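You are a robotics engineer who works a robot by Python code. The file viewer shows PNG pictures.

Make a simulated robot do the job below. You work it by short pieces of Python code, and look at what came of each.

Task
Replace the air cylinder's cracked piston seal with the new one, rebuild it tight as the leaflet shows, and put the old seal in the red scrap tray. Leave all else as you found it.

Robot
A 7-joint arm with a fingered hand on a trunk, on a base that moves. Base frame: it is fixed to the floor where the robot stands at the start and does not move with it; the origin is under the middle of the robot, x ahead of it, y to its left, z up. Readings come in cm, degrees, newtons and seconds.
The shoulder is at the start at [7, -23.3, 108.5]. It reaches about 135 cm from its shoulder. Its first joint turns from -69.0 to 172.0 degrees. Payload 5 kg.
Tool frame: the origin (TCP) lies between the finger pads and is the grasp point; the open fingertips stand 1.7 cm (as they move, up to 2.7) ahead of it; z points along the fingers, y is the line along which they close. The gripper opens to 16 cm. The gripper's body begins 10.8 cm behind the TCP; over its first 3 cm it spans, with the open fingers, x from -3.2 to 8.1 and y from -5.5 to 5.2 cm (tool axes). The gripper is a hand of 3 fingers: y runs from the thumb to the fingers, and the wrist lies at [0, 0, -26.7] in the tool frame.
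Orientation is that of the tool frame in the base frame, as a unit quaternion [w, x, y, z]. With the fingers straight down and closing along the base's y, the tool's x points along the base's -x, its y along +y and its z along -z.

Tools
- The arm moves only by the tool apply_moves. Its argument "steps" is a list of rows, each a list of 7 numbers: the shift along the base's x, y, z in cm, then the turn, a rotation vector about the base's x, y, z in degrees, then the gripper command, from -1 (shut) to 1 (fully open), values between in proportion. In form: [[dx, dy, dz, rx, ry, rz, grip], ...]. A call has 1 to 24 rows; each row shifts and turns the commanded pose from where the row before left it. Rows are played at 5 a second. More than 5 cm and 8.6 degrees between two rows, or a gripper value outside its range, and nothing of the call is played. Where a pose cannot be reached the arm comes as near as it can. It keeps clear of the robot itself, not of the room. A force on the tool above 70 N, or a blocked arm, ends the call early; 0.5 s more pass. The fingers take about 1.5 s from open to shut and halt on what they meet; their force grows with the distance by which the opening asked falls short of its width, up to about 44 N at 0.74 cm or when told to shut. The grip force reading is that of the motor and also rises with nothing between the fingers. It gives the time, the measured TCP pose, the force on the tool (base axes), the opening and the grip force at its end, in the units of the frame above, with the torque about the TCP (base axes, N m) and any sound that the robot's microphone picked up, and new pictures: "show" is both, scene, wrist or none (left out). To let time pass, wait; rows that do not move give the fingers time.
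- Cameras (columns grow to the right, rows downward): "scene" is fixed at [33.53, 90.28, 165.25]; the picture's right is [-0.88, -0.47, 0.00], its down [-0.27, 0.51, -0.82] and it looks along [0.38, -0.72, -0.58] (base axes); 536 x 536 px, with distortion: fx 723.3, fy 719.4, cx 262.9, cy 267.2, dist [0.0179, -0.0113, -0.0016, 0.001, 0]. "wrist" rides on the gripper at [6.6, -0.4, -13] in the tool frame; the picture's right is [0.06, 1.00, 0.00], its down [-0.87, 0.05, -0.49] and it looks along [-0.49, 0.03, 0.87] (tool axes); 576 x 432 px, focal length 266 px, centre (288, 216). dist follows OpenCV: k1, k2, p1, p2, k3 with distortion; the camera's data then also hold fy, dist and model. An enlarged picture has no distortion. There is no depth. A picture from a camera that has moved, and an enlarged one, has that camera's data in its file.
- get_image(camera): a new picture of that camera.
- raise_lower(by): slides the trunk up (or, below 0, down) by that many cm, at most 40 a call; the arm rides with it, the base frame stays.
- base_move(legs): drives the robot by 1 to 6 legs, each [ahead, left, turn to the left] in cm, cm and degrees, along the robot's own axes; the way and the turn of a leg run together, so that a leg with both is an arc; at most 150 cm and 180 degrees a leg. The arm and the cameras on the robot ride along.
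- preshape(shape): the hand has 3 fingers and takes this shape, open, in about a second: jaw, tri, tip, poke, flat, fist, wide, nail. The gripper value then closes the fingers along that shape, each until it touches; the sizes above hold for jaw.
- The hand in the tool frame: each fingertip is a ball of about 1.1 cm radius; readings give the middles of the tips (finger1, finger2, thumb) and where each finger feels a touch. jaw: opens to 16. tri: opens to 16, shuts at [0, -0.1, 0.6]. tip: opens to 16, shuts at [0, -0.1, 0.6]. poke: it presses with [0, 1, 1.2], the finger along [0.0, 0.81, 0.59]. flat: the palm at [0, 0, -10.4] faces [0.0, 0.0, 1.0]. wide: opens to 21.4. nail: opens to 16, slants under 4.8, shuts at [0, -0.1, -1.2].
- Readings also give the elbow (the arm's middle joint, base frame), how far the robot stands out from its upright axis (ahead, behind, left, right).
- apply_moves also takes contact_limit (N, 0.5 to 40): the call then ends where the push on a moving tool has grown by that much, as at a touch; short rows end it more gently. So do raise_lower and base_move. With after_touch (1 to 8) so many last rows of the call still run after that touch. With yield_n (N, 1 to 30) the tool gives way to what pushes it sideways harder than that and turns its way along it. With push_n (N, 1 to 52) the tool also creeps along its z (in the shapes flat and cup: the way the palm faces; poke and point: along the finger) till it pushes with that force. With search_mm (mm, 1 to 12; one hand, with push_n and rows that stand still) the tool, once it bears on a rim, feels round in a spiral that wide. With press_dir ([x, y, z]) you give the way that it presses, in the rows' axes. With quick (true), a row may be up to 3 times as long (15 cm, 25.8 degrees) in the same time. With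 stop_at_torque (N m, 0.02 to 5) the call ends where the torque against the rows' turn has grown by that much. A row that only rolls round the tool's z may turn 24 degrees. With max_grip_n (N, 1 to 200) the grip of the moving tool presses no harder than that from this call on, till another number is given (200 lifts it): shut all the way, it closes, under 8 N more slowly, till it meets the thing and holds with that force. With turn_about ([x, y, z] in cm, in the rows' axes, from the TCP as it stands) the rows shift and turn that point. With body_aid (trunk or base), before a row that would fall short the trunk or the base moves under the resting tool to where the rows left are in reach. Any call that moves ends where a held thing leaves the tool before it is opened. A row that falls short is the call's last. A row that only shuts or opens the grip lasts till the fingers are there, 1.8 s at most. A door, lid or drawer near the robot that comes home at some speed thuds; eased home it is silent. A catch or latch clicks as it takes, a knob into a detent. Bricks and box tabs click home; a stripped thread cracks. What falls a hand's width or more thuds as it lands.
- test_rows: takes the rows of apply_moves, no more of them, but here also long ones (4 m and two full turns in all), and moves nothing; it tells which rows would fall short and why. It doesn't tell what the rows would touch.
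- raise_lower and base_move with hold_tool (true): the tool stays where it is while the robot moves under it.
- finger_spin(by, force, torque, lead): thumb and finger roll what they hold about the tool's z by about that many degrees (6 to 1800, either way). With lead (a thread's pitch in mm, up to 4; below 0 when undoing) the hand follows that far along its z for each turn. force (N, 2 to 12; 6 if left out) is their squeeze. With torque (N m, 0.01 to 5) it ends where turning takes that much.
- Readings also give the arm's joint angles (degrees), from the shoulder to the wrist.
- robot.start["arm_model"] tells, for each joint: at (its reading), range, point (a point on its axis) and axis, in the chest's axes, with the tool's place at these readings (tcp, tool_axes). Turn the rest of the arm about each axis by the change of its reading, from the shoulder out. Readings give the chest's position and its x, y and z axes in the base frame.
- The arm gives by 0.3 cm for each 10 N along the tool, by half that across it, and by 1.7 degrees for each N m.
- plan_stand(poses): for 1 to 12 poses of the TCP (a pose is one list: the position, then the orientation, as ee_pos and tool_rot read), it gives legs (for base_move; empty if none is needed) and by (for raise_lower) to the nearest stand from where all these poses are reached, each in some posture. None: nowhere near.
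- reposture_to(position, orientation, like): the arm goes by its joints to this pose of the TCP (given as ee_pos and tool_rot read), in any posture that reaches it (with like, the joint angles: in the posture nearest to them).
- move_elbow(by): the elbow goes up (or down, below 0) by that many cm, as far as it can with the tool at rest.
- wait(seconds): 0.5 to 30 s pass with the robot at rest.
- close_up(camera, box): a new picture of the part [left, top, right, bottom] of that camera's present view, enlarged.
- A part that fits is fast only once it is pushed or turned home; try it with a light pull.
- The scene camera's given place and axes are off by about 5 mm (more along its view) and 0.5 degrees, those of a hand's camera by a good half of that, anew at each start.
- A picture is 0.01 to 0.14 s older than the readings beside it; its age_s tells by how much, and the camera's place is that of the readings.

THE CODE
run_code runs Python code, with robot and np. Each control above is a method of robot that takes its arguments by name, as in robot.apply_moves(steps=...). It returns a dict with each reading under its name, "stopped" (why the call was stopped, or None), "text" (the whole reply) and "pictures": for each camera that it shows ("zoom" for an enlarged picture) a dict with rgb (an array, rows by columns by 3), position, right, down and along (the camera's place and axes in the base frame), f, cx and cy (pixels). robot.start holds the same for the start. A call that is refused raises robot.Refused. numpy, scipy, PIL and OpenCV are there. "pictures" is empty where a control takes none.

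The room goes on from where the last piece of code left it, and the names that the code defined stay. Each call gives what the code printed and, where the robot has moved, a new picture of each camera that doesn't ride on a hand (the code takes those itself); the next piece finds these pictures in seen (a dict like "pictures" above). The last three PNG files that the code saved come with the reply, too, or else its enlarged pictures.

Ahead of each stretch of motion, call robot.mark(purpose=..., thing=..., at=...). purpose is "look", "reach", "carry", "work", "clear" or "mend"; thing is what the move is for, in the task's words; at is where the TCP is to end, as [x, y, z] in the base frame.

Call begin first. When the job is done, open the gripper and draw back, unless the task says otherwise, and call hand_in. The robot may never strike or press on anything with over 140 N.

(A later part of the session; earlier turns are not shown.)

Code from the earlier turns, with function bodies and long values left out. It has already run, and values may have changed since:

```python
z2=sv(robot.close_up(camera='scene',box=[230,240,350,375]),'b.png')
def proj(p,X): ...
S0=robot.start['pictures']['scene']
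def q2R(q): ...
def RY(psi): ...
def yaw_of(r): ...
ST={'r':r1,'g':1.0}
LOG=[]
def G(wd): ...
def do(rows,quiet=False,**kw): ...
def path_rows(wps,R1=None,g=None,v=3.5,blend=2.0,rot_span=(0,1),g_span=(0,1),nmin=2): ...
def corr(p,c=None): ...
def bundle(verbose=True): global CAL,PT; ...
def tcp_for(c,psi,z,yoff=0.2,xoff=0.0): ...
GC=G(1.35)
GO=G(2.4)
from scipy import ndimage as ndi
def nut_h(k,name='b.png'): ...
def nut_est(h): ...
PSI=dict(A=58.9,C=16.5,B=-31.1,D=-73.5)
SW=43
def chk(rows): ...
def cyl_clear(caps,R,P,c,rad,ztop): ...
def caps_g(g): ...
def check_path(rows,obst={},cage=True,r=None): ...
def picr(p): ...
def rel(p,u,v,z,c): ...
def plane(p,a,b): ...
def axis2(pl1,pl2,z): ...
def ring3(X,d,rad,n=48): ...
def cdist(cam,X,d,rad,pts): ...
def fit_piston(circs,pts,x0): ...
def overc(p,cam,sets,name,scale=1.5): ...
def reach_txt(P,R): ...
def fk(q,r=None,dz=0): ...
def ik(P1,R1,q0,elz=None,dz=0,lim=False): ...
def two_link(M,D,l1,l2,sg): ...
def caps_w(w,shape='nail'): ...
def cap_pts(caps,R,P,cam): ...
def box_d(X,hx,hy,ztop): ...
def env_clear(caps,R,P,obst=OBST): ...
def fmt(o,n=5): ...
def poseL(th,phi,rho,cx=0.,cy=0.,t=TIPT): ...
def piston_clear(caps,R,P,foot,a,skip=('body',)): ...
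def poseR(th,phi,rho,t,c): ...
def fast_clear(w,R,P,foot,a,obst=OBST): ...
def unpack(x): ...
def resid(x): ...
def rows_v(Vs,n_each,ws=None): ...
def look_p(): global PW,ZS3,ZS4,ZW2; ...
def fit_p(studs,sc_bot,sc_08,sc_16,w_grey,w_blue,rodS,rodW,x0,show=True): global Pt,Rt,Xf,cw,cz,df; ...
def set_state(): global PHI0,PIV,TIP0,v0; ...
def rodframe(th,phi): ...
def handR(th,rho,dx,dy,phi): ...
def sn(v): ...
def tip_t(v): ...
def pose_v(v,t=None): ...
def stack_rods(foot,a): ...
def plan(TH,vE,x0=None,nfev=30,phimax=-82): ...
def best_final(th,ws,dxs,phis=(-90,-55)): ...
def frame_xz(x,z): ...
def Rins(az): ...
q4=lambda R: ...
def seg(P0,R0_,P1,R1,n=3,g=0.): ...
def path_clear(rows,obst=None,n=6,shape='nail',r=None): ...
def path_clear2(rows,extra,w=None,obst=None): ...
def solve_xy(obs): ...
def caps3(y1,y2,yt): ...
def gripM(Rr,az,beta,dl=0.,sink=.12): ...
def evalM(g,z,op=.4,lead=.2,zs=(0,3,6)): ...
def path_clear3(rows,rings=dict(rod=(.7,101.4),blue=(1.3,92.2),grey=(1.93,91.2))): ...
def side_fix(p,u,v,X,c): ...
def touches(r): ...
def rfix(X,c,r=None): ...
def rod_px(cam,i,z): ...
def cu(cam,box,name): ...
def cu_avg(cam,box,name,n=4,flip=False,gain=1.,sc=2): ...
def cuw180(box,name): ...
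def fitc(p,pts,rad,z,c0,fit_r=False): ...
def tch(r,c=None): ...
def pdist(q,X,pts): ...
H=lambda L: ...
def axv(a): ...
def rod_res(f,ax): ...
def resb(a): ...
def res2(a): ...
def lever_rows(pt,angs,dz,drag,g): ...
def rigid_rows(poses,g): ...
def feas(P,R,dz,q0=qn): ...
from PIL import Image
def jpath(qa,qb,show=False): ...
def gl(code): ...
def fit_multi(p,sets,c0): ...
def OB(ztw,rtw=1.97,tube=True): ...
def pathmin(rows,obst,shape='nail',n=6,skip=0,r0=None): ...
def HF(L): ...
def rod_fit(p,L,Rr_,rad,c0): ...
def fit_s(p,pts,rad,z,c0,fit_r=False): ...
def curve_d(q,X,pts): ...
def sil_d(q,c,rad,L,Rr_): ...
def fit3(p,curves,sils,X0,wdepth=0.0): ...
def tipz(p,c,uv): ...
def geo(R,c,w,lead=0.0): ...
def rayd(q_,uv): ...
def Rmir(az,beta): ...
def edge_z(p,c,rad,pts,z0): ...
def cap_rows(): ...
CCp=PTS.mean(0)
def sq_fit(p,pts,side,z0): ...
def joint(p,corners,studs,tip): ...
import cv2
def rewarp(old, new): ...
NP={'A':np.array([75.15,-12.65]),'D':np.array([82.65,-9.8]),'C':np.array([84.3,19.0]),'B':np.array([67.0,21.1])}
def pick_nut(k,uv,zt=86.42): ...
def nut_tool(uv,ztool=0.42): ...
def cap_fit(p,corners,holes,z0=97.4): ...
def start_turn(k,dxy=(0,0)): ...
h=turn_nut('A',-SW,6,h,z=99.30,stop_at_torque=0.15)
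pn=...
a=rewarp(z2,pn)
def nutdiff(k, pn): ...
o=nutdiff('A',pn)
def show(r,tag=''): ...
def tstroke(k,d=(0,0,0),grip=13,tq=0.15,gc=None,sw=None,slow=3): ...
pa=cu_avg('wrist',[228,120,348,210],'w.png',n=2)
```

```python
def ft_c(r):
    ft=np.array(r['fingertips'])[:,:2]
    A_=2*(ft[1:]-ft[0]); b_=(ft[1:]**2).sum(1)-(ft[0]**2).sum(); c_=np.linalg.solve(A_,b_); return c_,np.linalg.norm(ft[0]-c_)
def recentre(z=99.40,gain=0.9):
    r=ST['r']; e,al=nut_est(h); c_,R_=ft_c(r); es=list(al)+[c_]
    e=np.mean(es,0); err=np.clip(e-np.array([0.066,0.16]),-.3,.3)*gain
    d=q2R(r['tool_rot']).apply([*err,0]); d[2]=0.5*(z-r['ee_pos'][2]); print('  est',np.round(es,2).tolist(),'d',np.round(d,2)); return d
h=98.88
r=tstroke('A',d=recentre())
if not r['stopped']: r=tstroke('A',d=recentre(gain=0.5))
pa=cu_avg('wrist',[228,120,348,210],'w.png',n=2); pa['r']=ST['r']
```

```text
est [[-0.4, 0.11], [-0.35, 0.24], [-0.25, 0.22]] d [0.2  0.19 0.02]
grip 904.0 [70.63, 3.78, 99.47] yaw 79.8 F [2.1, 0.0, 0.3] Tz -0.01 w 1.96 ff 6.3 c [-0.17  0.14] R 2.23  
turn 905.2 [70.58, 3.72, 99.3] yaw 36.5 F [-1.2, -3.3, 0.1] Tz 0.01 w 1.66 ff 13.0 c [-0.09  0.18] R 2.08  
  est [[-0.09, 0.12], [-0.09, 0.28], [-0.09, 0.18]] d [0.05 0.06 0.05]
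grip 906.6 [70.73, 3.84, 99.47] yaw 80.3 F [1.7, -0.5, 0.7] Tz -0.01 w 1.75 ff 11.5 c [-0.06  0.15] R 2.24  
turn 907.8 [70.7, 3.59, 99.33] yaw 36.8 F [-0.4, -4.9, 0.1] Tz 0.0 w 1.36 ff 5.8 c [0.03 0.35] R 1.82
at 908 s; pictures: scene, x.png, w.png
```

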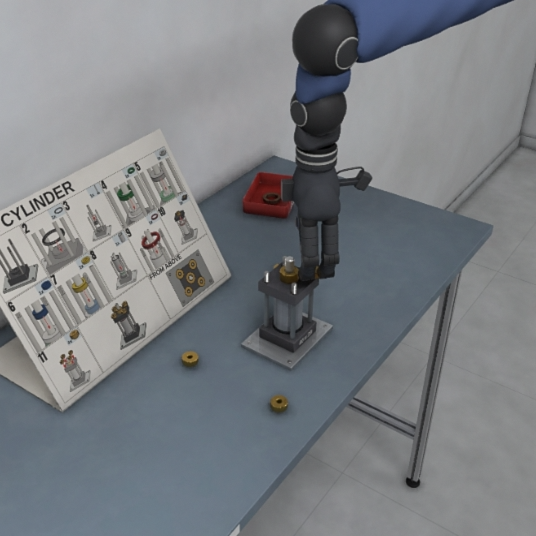

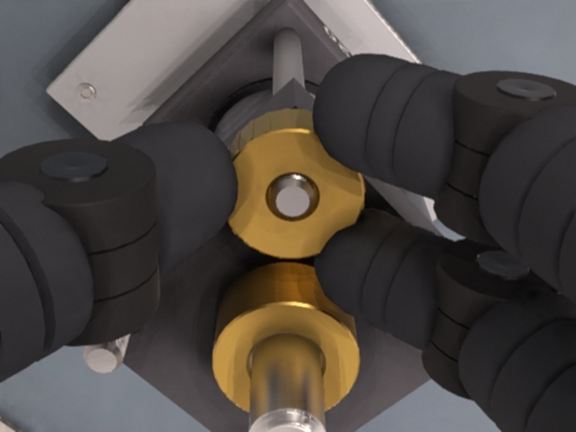

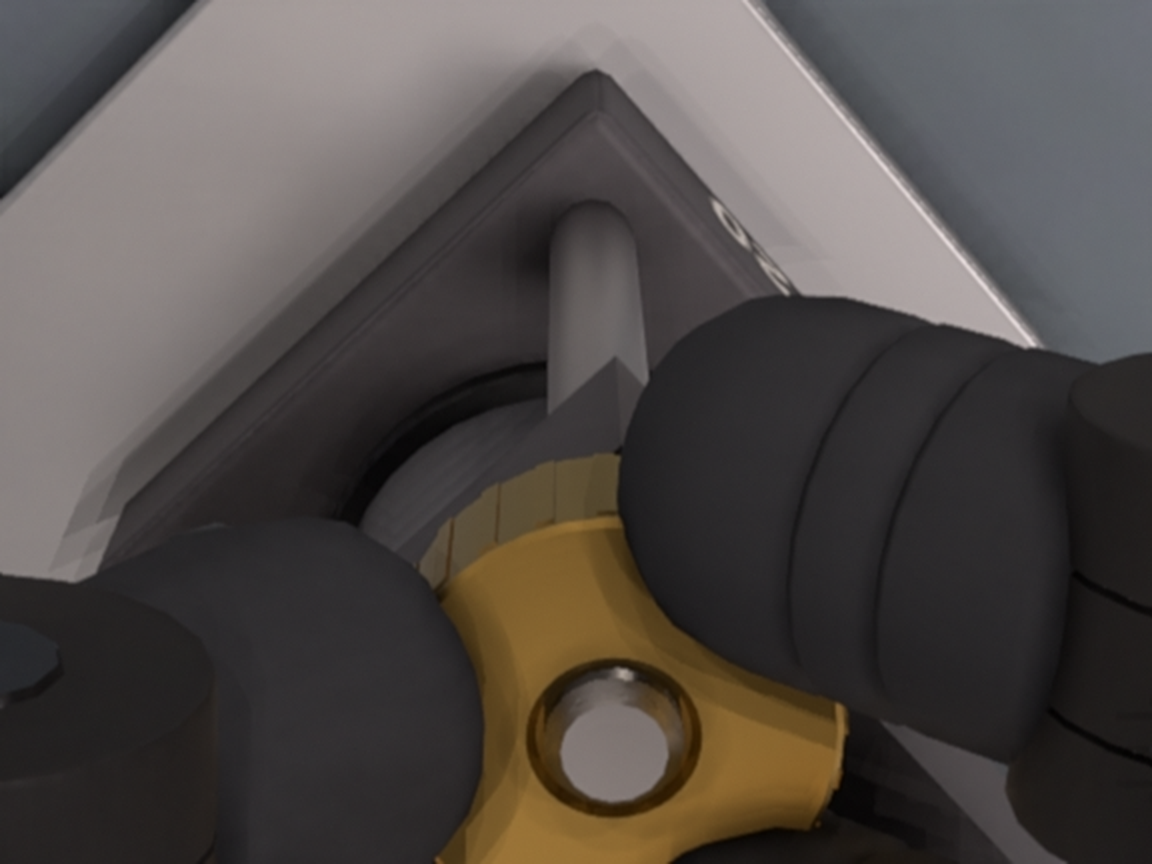

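```python
for i in range(4):
    r=tstroke('A',d=recentre(gain=0.4))
    if r['stopped']: break
pa=cu_avg('wrist',[228,120,348,210],'w.png',n=2); pa['r']=ST['r']
```

```text
est [[-0.2, 0.29], [-0.13, 0.45], [0.03, 0.35]] d [0.   0.11 0.04]
grip 909.3 [70.78, 4.05, 99.43] yaw 80.6 F [1.3, -0.6, 0.0] Tz -0.01 w 2.09 ff 6.1 c [-0.03  0.21] R 2.21  
turn 910.4 [70.84, 3.81, 99.54] yaw 37.2 F [2.3, -5.2, 2.2] Tz 0.05 w 1.45 ff 11.3 c [0.06 0.28] R 1.87  
  est [[0.22, 0.08], [-0.11, 0.34], [0.06, 0.28]] d [-0.01  0.03 -0.07]
grip 912.7 [70.65, 3.87, 99.43] yaw 80.0 F [1.0, 0.9, 0.2] Tz -0.01 w 1.91 ff 13.2 c [-0.01  0.16] R 2.28  
turn 913.8 [70.7, 3.81, 99.3] yaw 36.9 F [-3.5, -5.1, 0.6] Tz 0.05 w 1.83 ff 13.5 c [0.02 0.23] R 2.14  
  est [[-0.01, 0.12], [0.02, 0.26], [0.02, 0.23]] d [0.01 0.03 0.05]
grip 915.6 [70.73, 4.0, 99.44] yaw 80.2 F [2.3, -0.3, 0.7] Tz -0.01 w 1.87 ff 13.0 c [0.02 0.17] R 2.02  
turn 916.7 [70.76, 3.82, 99.4] yaw 37.1 F [1.6, -4.1, 2.0] Tz 0.04 w 1.59 ff 12.7 c [0.09 0.29] R 1.85  
  est [[0.05, 0.2], [0.09, 0.29]] d [-0.02  0.03  0.  ]
grip 918.6 [70.65, 3.96, 99.37] yaw 79.9 F [1.1, -0.1, 0.0] Tz 0.02 w 1.8 ff 12.9 c [-0.07  0.26] R 2.04  
turn 919.6 [70.66, 3.92, 99.55] yaw 36.8 F [-1.3, -3.7, 0.2] Tz 0.08 w 1.6 ff 13.2 c [0.04 0.22] R 2.00
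at 920 s; pictures: scene, x.png, w.png
```

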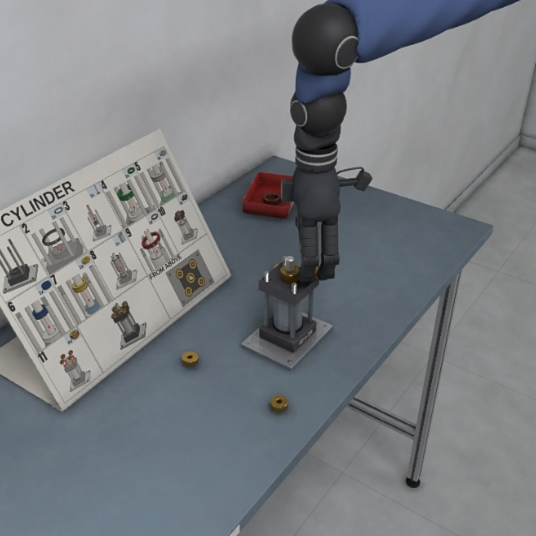

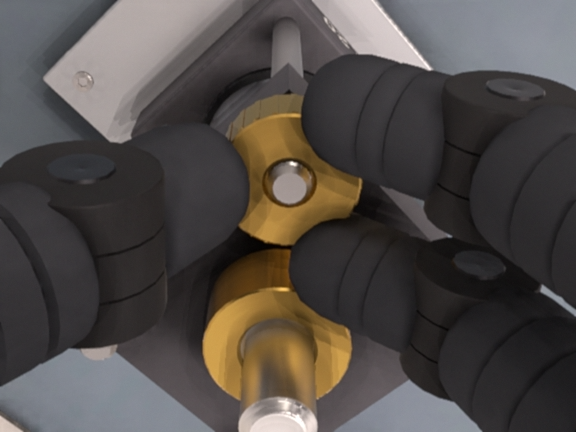

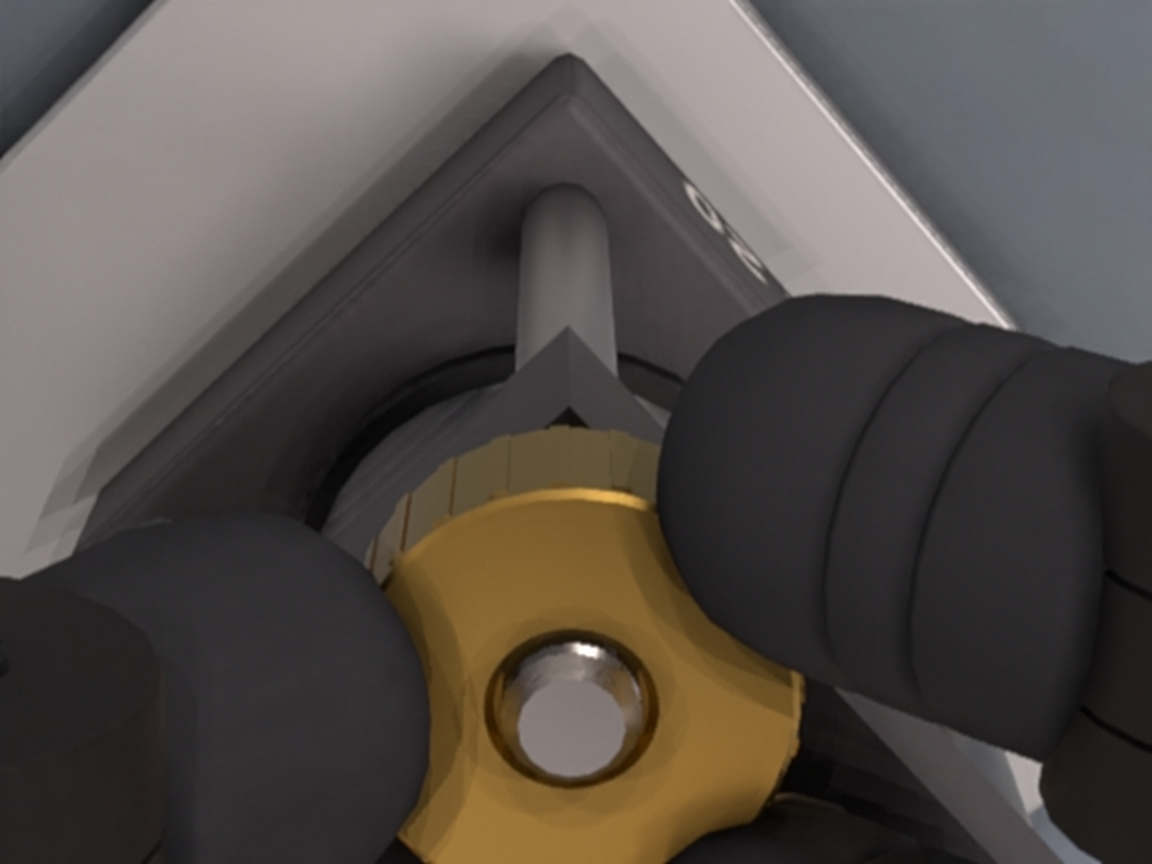

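```python
def nutpic(k,name='b.png',n=3,hw=22):
    c=proj(S0,[*PT[k][:2],99])[0]
    return cu_avg('scene',[int(c[0])-hw,int(c[1])-hw,int(c[0])+hw,int(c[1])+hw],name,n=n,sc=1)
def tstroke(k,d=(0,0,0),grip=13,tq=0.15,gc=None,sw=None,slow=3,pic=None):
    global pn
    gc=GC if gc is None else gc; sw=SW if sw is None else sw
    a=(PSI[k]+sw/2+0.5-yaw_of(ST['r'])+180)%360-180
    n=max(1,int(np.ceil(abs(a)/17)));f={1:[1],2:[.5,.5],3:[.3,.42,.28]}[min(n,3)]
    rows=([[0,0,0,0,0,-0.5,GO]] if ST['g']<GO-1e-3 else [])+[[d[0]*x,d[1]*x,d[2]*x,0,0,a*x,GO] for x in f]+[[0,0,0,0,0,-0.5,gc]]
    r=do(rows,quiet=True,max_grip_n=grip); show(r,'grip')
    if pic:
        pn=nutpic(k,pic,n=1); o=nutdiff(k,pn); print('   dz',np.round(o[1]-o[0],3))
    r=do([[0,0,0,0,0,-sw/slow,gc]]*slow,quiet=True,stop_at_torque=tq); show(r,'turn')
    return r
r=tstroke('A',d=recentre(gain=0.4),pic='b.png')
pa=cu_avg('wrist',[228,120,348,210],'w.png',n=2); pa['r']=ST['r']
```

```text
est [[0.14, -0.06], [0.02, 0.18], [0.04, 0.22]] d [ 0.01 -0.02 -0.07]
grip 921.1 [70.61, 3.95, 99.35] yaw 79.9 F [0.5, -2.2, 0.0] Tz -0.08 w 1.91 ff 13.2 c [0.09 0.06] R 2.24  
   dz [-0.026 -0.024 -0.028 -0.028 -0.022 -0.02  -0.022 -0.034 -0.036]
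turn 922.2 [70.82, 3.84, 99.35] yaw 37.0 F [1.4, -3.7, 0.6] Tz 0.13 w 1.85 ff 12.7 c [0.14 0.12] R 2.09
at 922 s; pictures: scene, x.png, b.png, w.png
```

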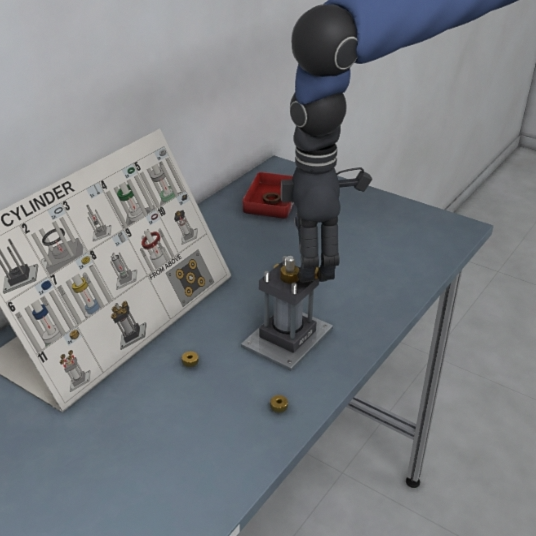

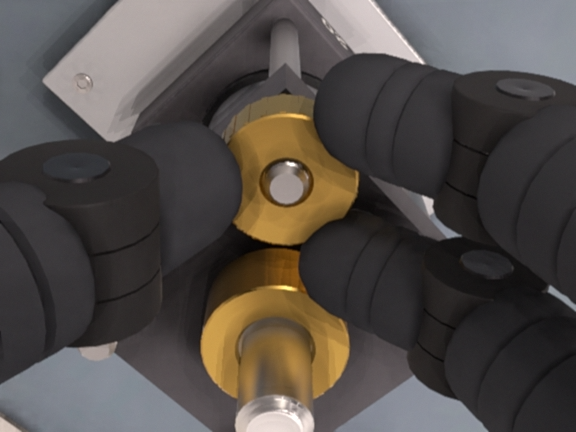

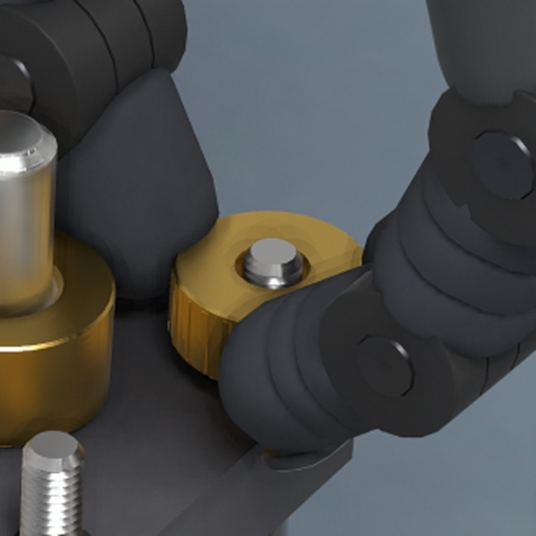

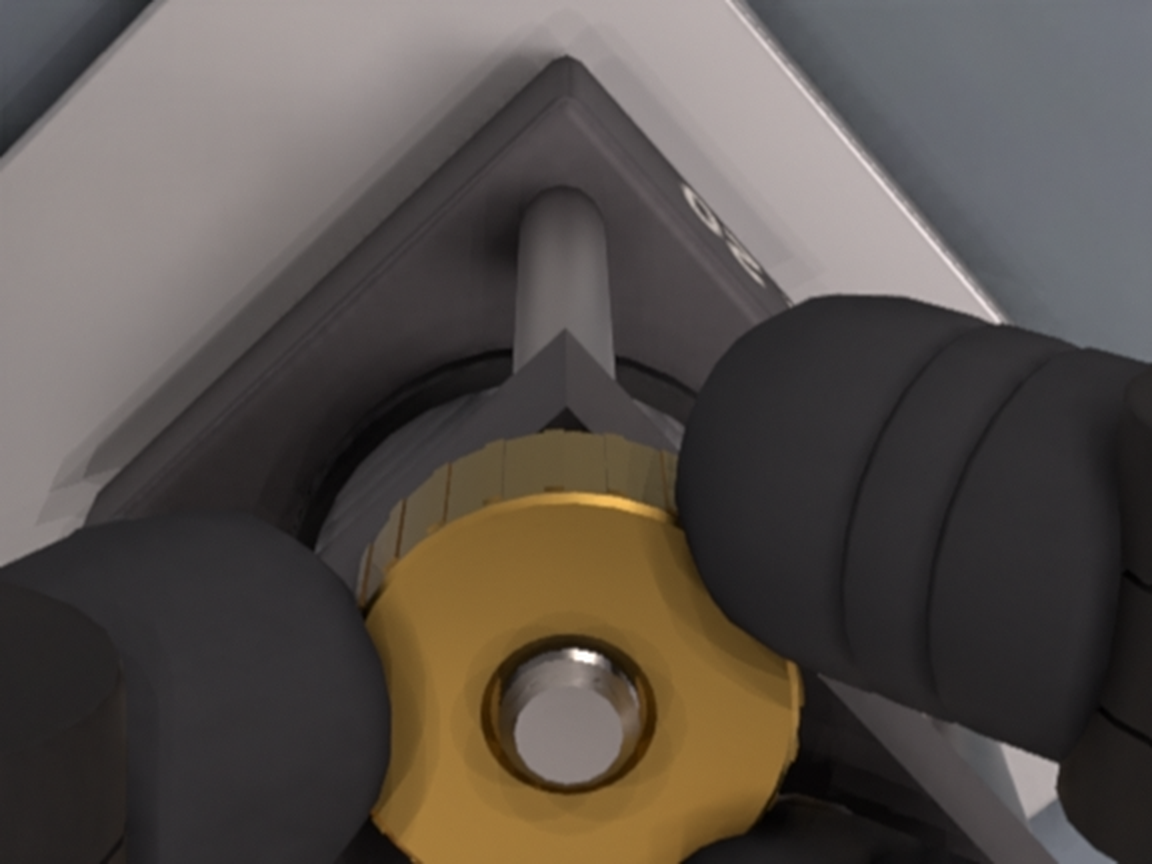

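```python
def regrip(k,d=(0,0,0),grip=13,gc=None,sw=None,pic='b.png',n=3):
    global pn
    gc=GC if gc is None else gc; sw=SW if sw is None else sw
    a=(PSI[k]+sw/2+0.5-yaw_of(ST['r'])+180)%360-180
    m=max(1,int(np.ceil(abs(a)/17)));f={1:[1],2:[.5,.5],3:[.3,.42,.28]}[min(m,3)]
    rows=([[0,0,0,0,0,-0.5,GO]] if ST['g']<GO-1e-3 else [])+[[d[0]*x,d[1]*x,d[2]*x,0,0,a*x,GO] for x in f]+[[0,0,0,0,0,-0.5,gc]]
    r=do(rows,quiet=True,max_grip_n=grip); show(r,'grip')
    if pic:
        pn=nutpic(k,pic,n=n); o=nutdiff(k,pn); print('   dz',np.round(o[1]-o[0],3),'mean %.3f'%np.nanmean(o[1]-o[0]))
    return r
pn_prev=pn
regrip('A',d=recentre(gain=0.4,z=99.36),grip=18)
Wp=[]
pa=cu_avg('wrist',[228,120,348,210],'/tmp/w.png',n=2); Wp.append(pa['rgb'])
for i in range(2):
    r=do([[0,0,0,0,0,-4,GC]]*2,quiet=True,stop_at_torque=0.2); show(r,'turn')
    pa=cu_avg('wrist',[228,120,348,210],'/tmp/w.png',n=2); Wp.append(pa['rgb'])
    if r['stopped'] or r['torque'][2]>0.2: break
Image.fromarray(np.hstack(Wp)).save('c.png')
```

```text
est [[0.16, 0.07], [-0.04, 0.27], [0.14, 0.12]] d [-0.01 -0.01  0.01]
grip 923.7 [70.81, 3.81, 99.37] yaw 79.9 F [2.2, -1.5, 0.2] Tz 0.0 w 1.89 ff 12.8 c [-0.06  0.13] R 2.11  
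   dz [-0.036 -0.034 -0.04  -0.036 -0.034 -0.03  -0.034 -0.042 -0.048] mean -0.037
turn 924.7 [70.82, 3.79, 99.36] yaw 71.9 F [-0.4, -3.7, -0.2] Tz 0.1 w 1.79 ff 17.9 c [-0.1   0.17] R 2.15  
turn 925.4 [70.75, 3.85, 99.41] yaw 64.0 F [-0.3, -3.8, 0.8] Tz 0.08 w 1.77 ff 18.6 c [-0.1   0.17] R 2.15
at 925 s; pictures: scene, b.png, w.png, c.png
```

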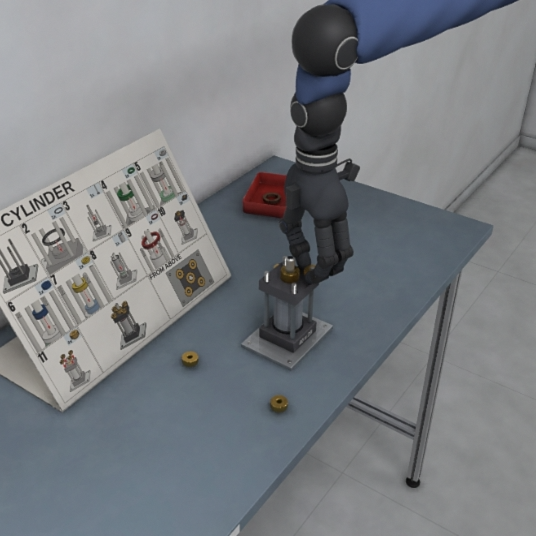

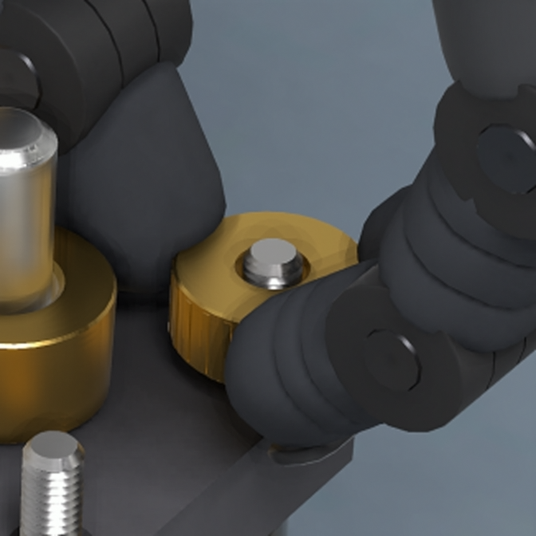

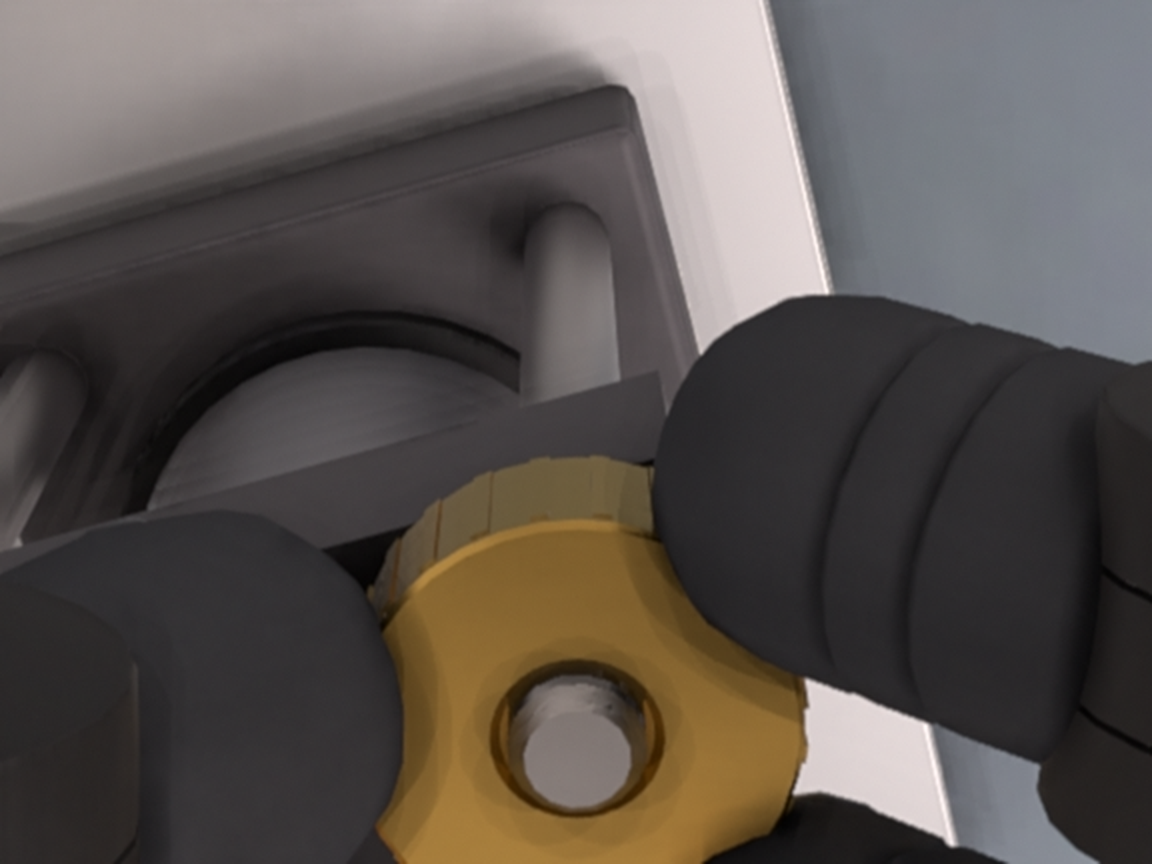

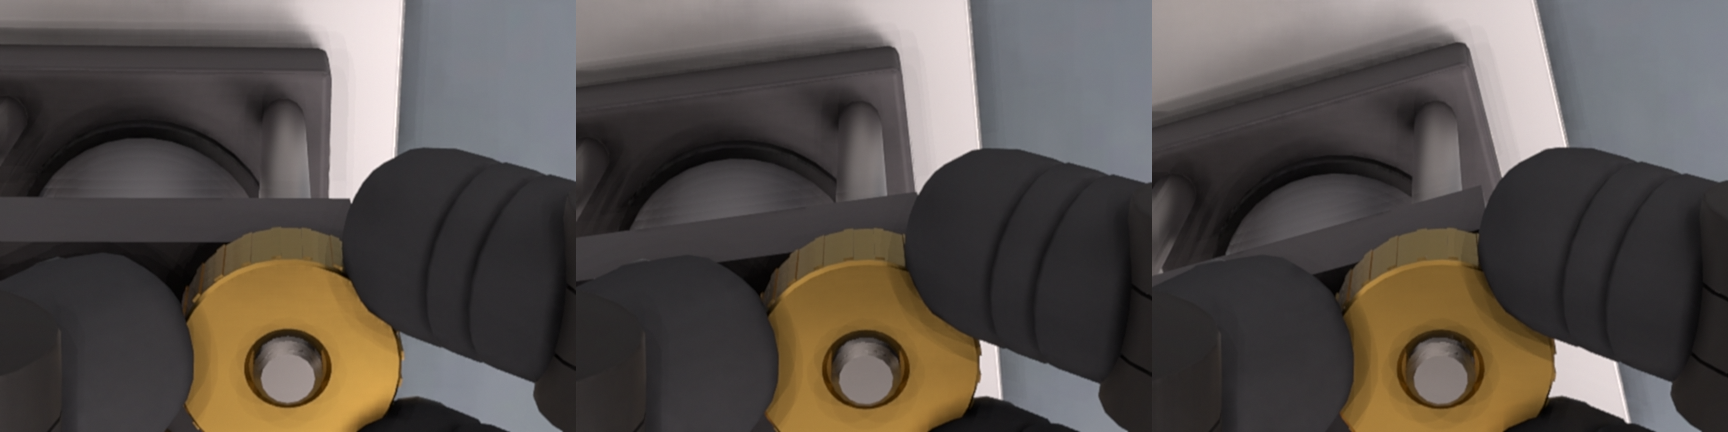

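```python
c=proj(S0,[*CCp,97])[0]
pc=cu_avg('scene',[int(c[0])-36,int(c[1])-36,int(c[0])+36,int(c[1])+36],'/tmp/b.png',n=4,sc=1)
a=rewarp(z2,pc)
I=np.hstack([a,pc['rgb']])
Image.fromarray(I).resize((I.shape[1]*3//2,I.shape[0]*3//2),Image.LANCZOS).save('c.png')
def edges(im): 
    g=cv2.GaussianBlur(cv2.cvtColor(im,cv2.COLOR_RGB2GRAY),(0,0),1.2); return cv2.Canny(g,12,28)
big=lambda im:cv2.resize(im,None,fx=2,fy=2,interpolation=cv2.INTER_CUBIC)
ov=big(pc['rgb']).copy(); e=cv2.Canny(cv2.GaussianBlur(cv2.cvtColor(big(a),cv2.COLOR_RGB2GRAY),(0,0),2.2),6,14); ov[e>0]=[0,255,0]
Image.fromarray(ov).save('d.png')
```

```text
at 925 s; pictures: b.png, c.png, d.png
```

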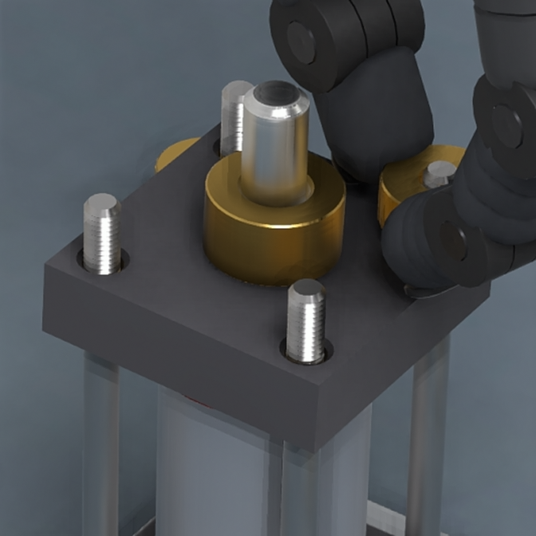

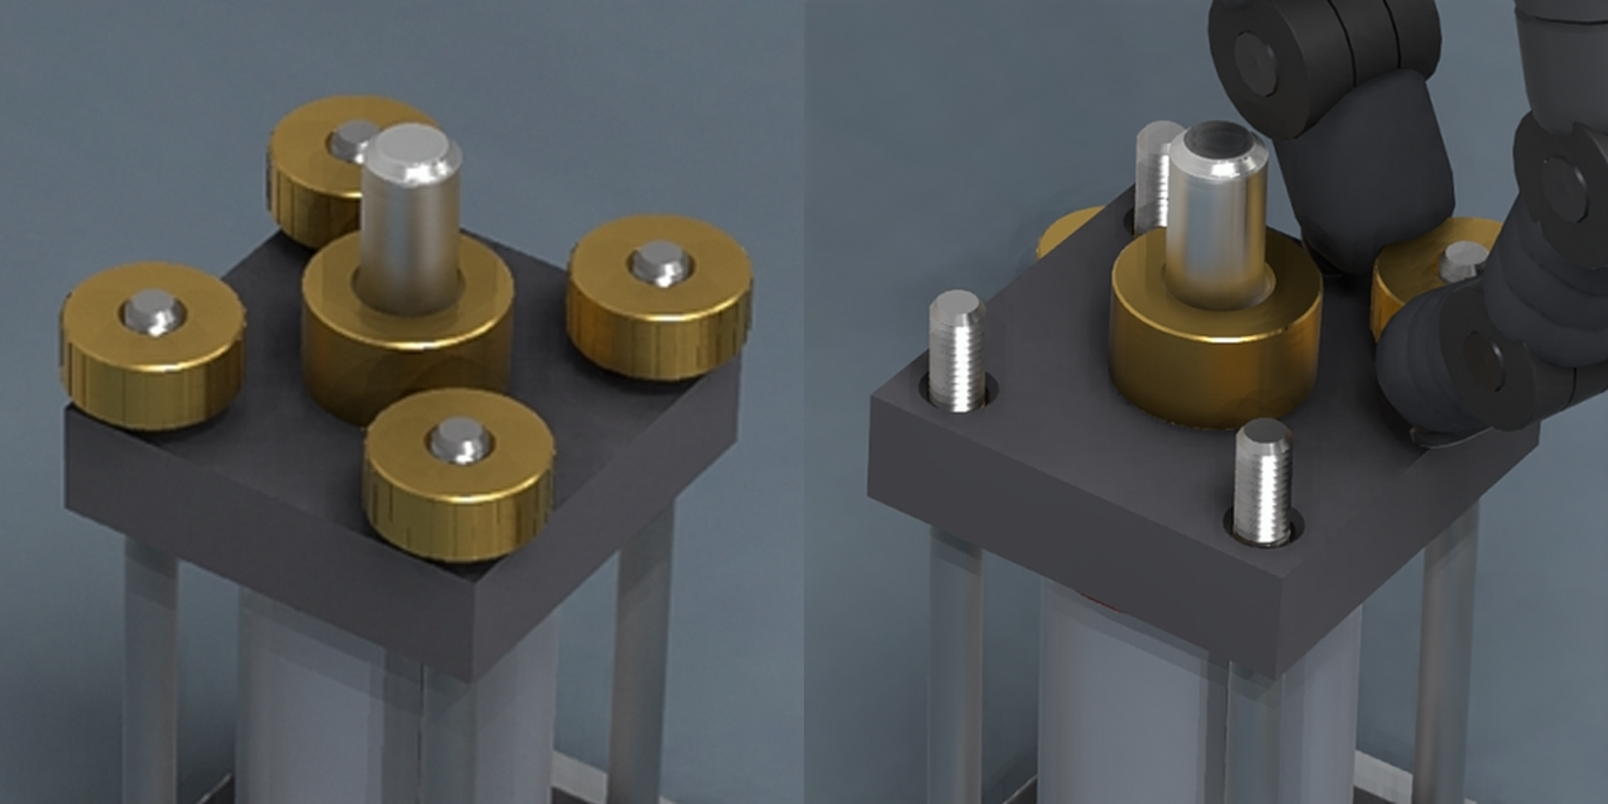

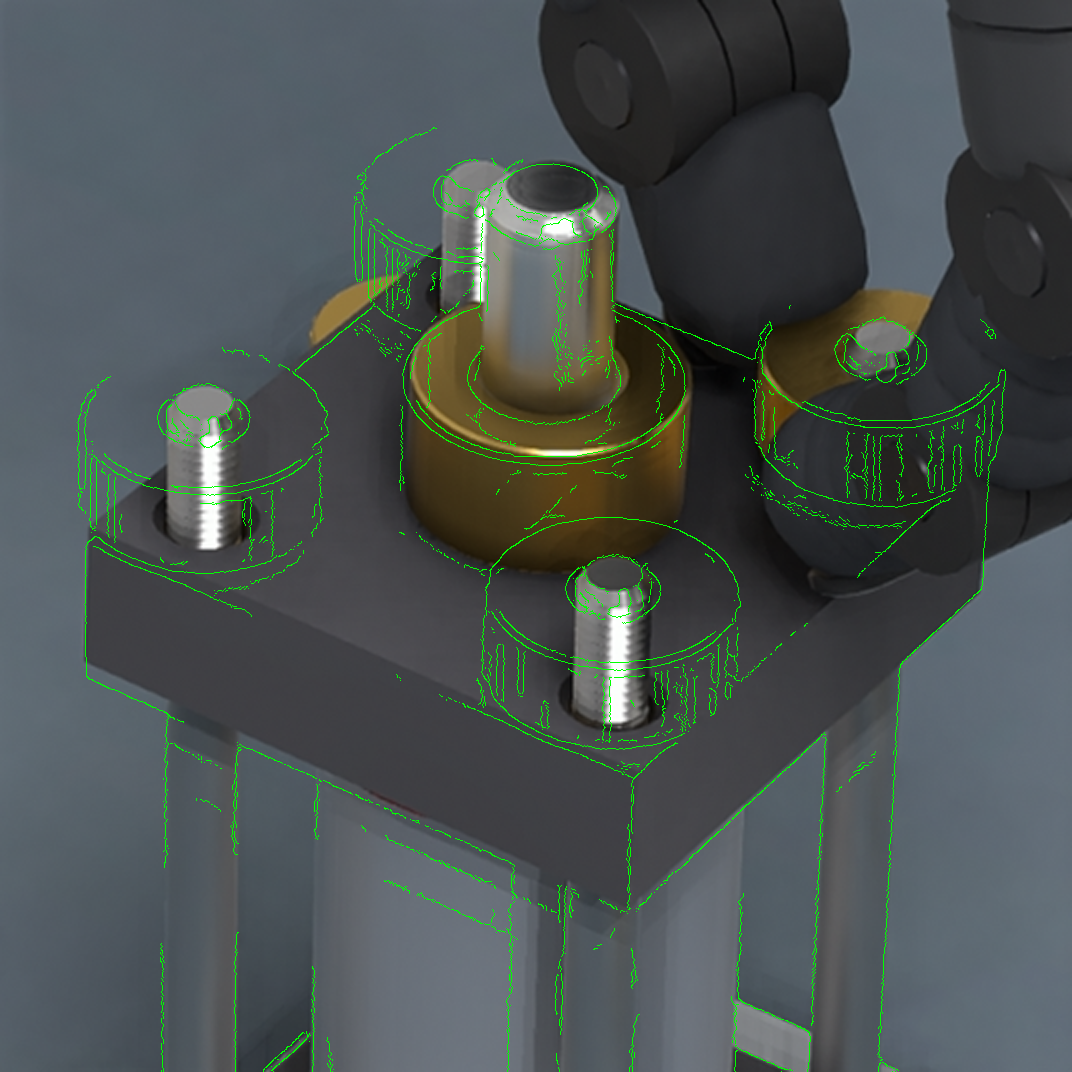

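```python
OB={'boss':((73.34,6.16),1.45,99.1),'rod':((73.34,6.16),0.7,101.45),'cap':((73.34,6.16),4.95,97.65)}
for k_ in 'BCD': OB['stud'+k_]=(tuple(PT[k_][:2]),0.35,99.2)
k='C'; psi0=PSI[k]+SW/2-1
tgt=tcp_for(NP[k],psi0,88.8,yoff=0.15); print(tgt)
p0=np.array(ST['r']['ee_pos'])
pre=[[0,0,0,0,0,0,GO],[0,0,0.5,0,0,0,GO],[0,0,1.3,0,0,0,GO]]
rr=dict(ST['r']); rr['ee_pos']=list(p0+[0,0,1.8]); sv_=ST['r'],ST['g']; ST['r']=rr; ST['g']=GO
rows=path_rows([[p0[0],p0[1],104.6],[79.5,14.5,104.6],[tgt[0],tgt[1],97],tgt],R1=RY(psi0),g=G(3.2),v=3.6,blend=[1.6,4,4],rot_span=(0.1,0.8),g_span=(0.3,0.8))
ST['r'],ST['g']=sv_
rows=pre+rows
print(len(rows),chk(rows)); print(pathmin(rows,OB,shape='tip',skip=3))
```

```text
[84.39027225 18.88020467 88.8       ]
16 True
rod=1.57@3(td) boss=1.92@3(td) studD=1.95@3(tn) D=1.96@3(tn) A=1.96@3(f1n) table=2.01@15(f1n)
at 925 s; pictures: scene
```

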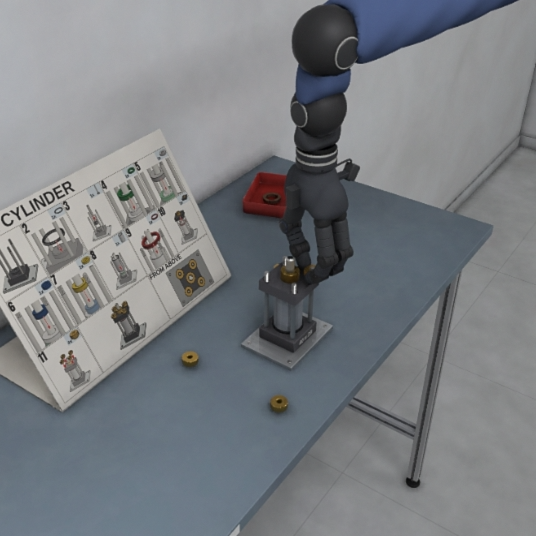

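```python
robot.mark(purpose="clear",thing="nut",at=[70.7,3.8,101.2])
r=do(rows[:2],quiet=True)
robot.mark(purpose="reach",thing="nut",at=[round(x,1) for x in tgt])
r=do(rows[2:])
pa=cu_avg('wrist',[228,120,348,210],'w.png',n=2); pa['r']=ST['r']
def capcmp(name='d.png',ref=None):
    ref=z2 if ref is None else ref
    c=proj(S0,[*CCp,97])[0]
    pc=cu_avg('scene',[int(c[0])-36,int(c[1])-36,int(c[0])+36,int(c[1])+36],'/tmp/b0.png',n=4,sc=1)
    a=rewarp(ref,pc); big=lambda im:cv2.resize(im,None,fx=2,fy=2,interpolation=cv2.INTER_CUBIC)
    ov=big(pc['rgb']).copy(); e=cv2.Canny(cv2.GaussianBlur(cv2.cvtColor(big(a),cv2.COLOR_RGB2GRAY),(0,0),2.2),6,14); ov[e>0]=[0,255,0]
    Image.fromarray(ov).save(name); return pc
pc=capcmp(); o=nutdiff('A',pc); print(np.round(o[1]-o[0],3))
```

```text
time=929.9 ee_pos=[84.31, 19.09, 88.91] force=[0.1, -0.7, 1.6] torque=[0.01, -0.01, -0.02] gripper_width=2.99 finger_force=0.2 fingertips=[[1.44, 2.63, 0.73], [-1.48, 2.73, 0.67], [0.02, -2.8, 0.53]] yaw=36.7 tilt= [0.0, -0.1] q= [106.0, 44.0, -123.0, 108.0, -66.0, 4.0, 33.0] STOP= None {"joints allow a turn about the tool's z of": [140.0, -210.0]}
[-0.036 -0.034 -0.038 -0.044 -0.03  -0.032 -0.03  -0.044 -0.046]
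at 930 s; pictures: scene, w.png, b0.png, d.png
```

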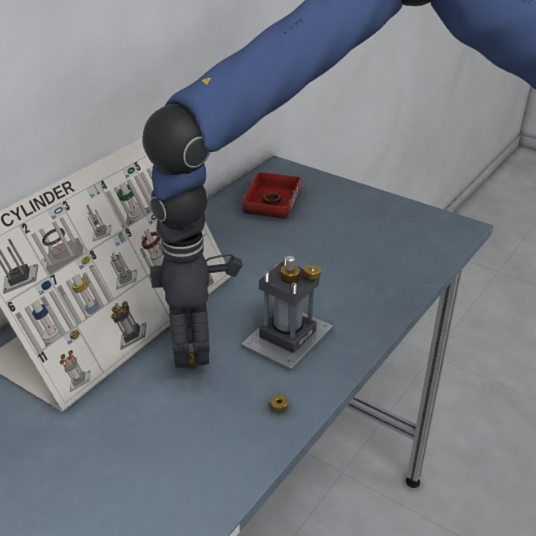

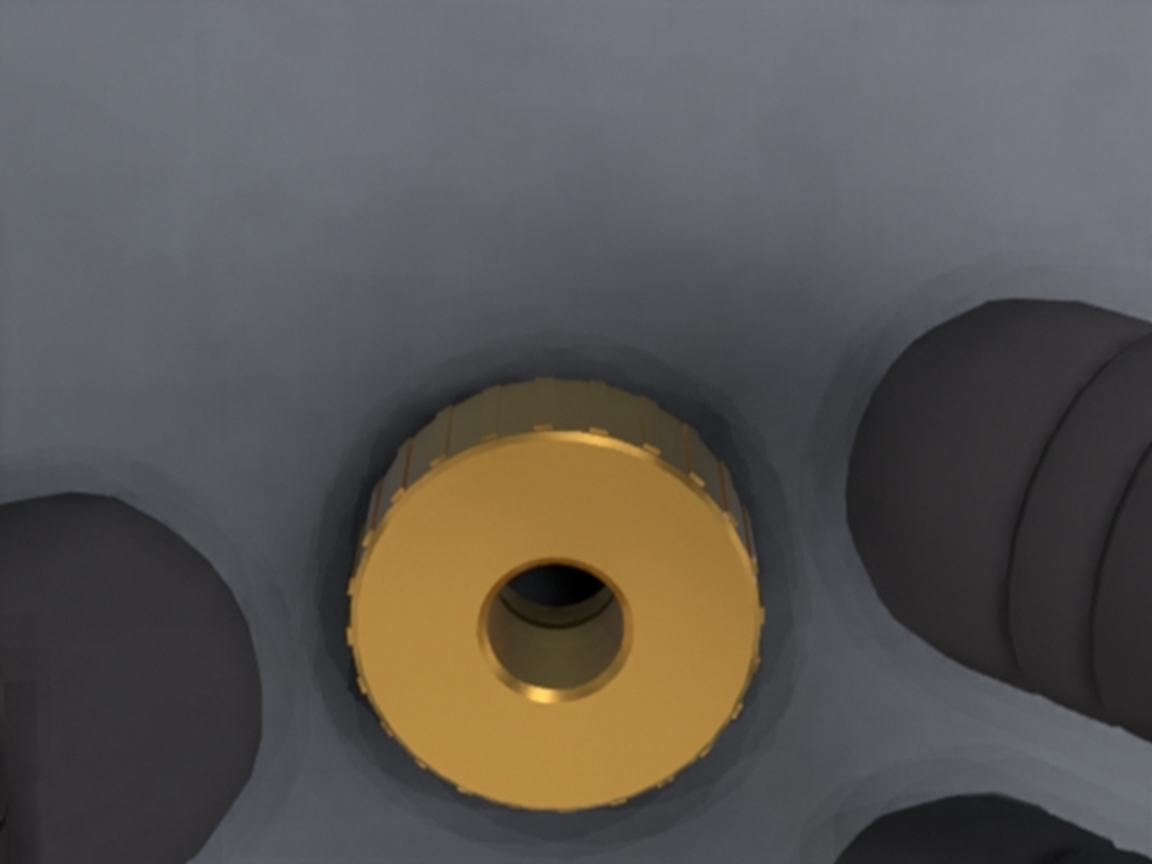

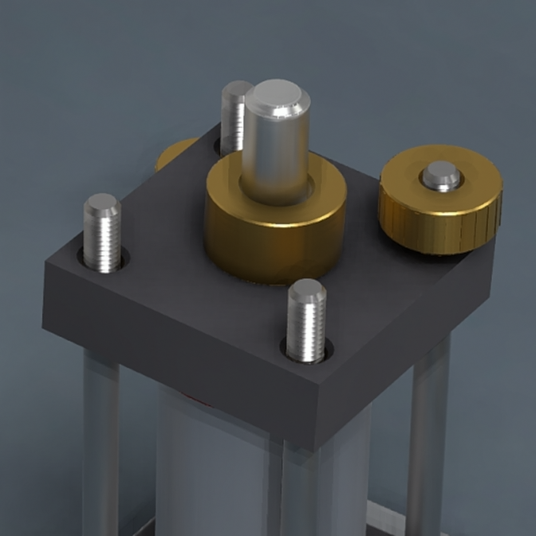

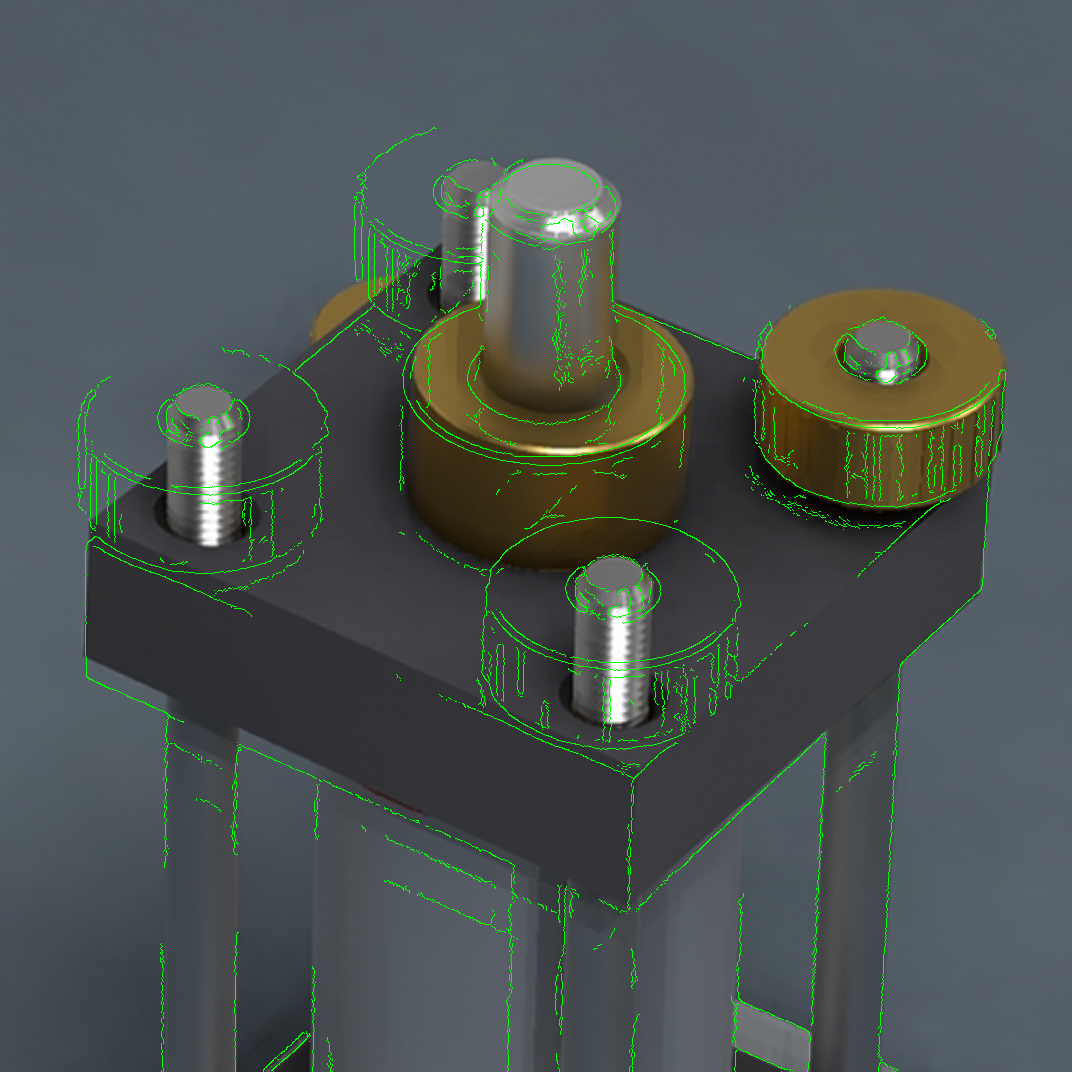

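```python
pick_nut('C',(555,630))
pa=cu_avg('wrist',[228,120,348,210],'w.png',n=2); pa['r']=ST['r']
```

```text
nut [84.47 19.22 86.42] tool [-0.2   0.01  2.49]
time=931.7 ee_pos=[84.53, 19.03, 86.99] force=[0.6, -0.6, 0.0] torque=[0.02, 0.02, -0.02] gripper_width=2.43 finger_force=0.1 fingertips=[[1.55, 2.22, 0.78], [-1.53, 2.43, 0.77], [-0.03, -2.47, 0.48]] yaw=36.7 tilt= [0.0, -0.1] q= [105.0, 44.0, -123.0, 107.0, -65.0, 3.0, 32.0] STOP= stopped in row 4: the force on the tool changed by as much as was asked; the commanded pose now lies on the row's line, as far along as the tool got {"joints allow a turn about the tool's z of": [140.0, -210.0], 'stopped in row 4': "the force on the tool changed by as much as was asked; the commanded pose now lies on the row's line, as far along as the tool got"}
time=932.7 ee_pos=[84.53, 19.03, 86.98] force=[-0.1, 0.2, 0.3] torque=[-0.02, -0.03, 0.01] gripper_width=1.6 finger_force=6.7 fingertips=[[1.51, 1.66, 0.62], [-1.52, 2.0, 0.58], [0.07, -1.92, 0.31]] yaw=36.7 tilt= [0.0, -0.1] q= [105.0, 44.0, -123.0, 107.0, -65.0, 3.0, 32.0] STOP= None {'mean force': [-0.07, 0.26, 0.17], 'touch': [[0.83, 1.17, 0.66], [-1.05, 1.28, 0.55], [-0.21, -1.05, 0.45]], "joints allow a turn about the tool's z of": [140.0, -210.0]}
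time=933.6 ee_pos=[84.71, 18.96, 87.81] force=[0.5, -0.2, -0.9] torque=[-0.01, 0.02, 0.0] gripper_width=1.63 finger_force=7.3 fingertips=[[1.51, 1.66, 0.62], [-1.52, 2.0, 0.58], [0.07, -1.92, 0.31]] yaw=36.7 tilt= [0.1, -0.1] q= [105.0, 44.0, -123.0, 108.0, -66.0, 3.0, 32.0] STOP= None {'touch': [[0.73, 1.26, 0.62], [-1.02, 1.18, 0.67], [-0.13, -0.99, 0.51]], "joints allow a turn about the tool's z of": [140.0, -210.0]}
at 934 s; pictures: scene, w.png
```

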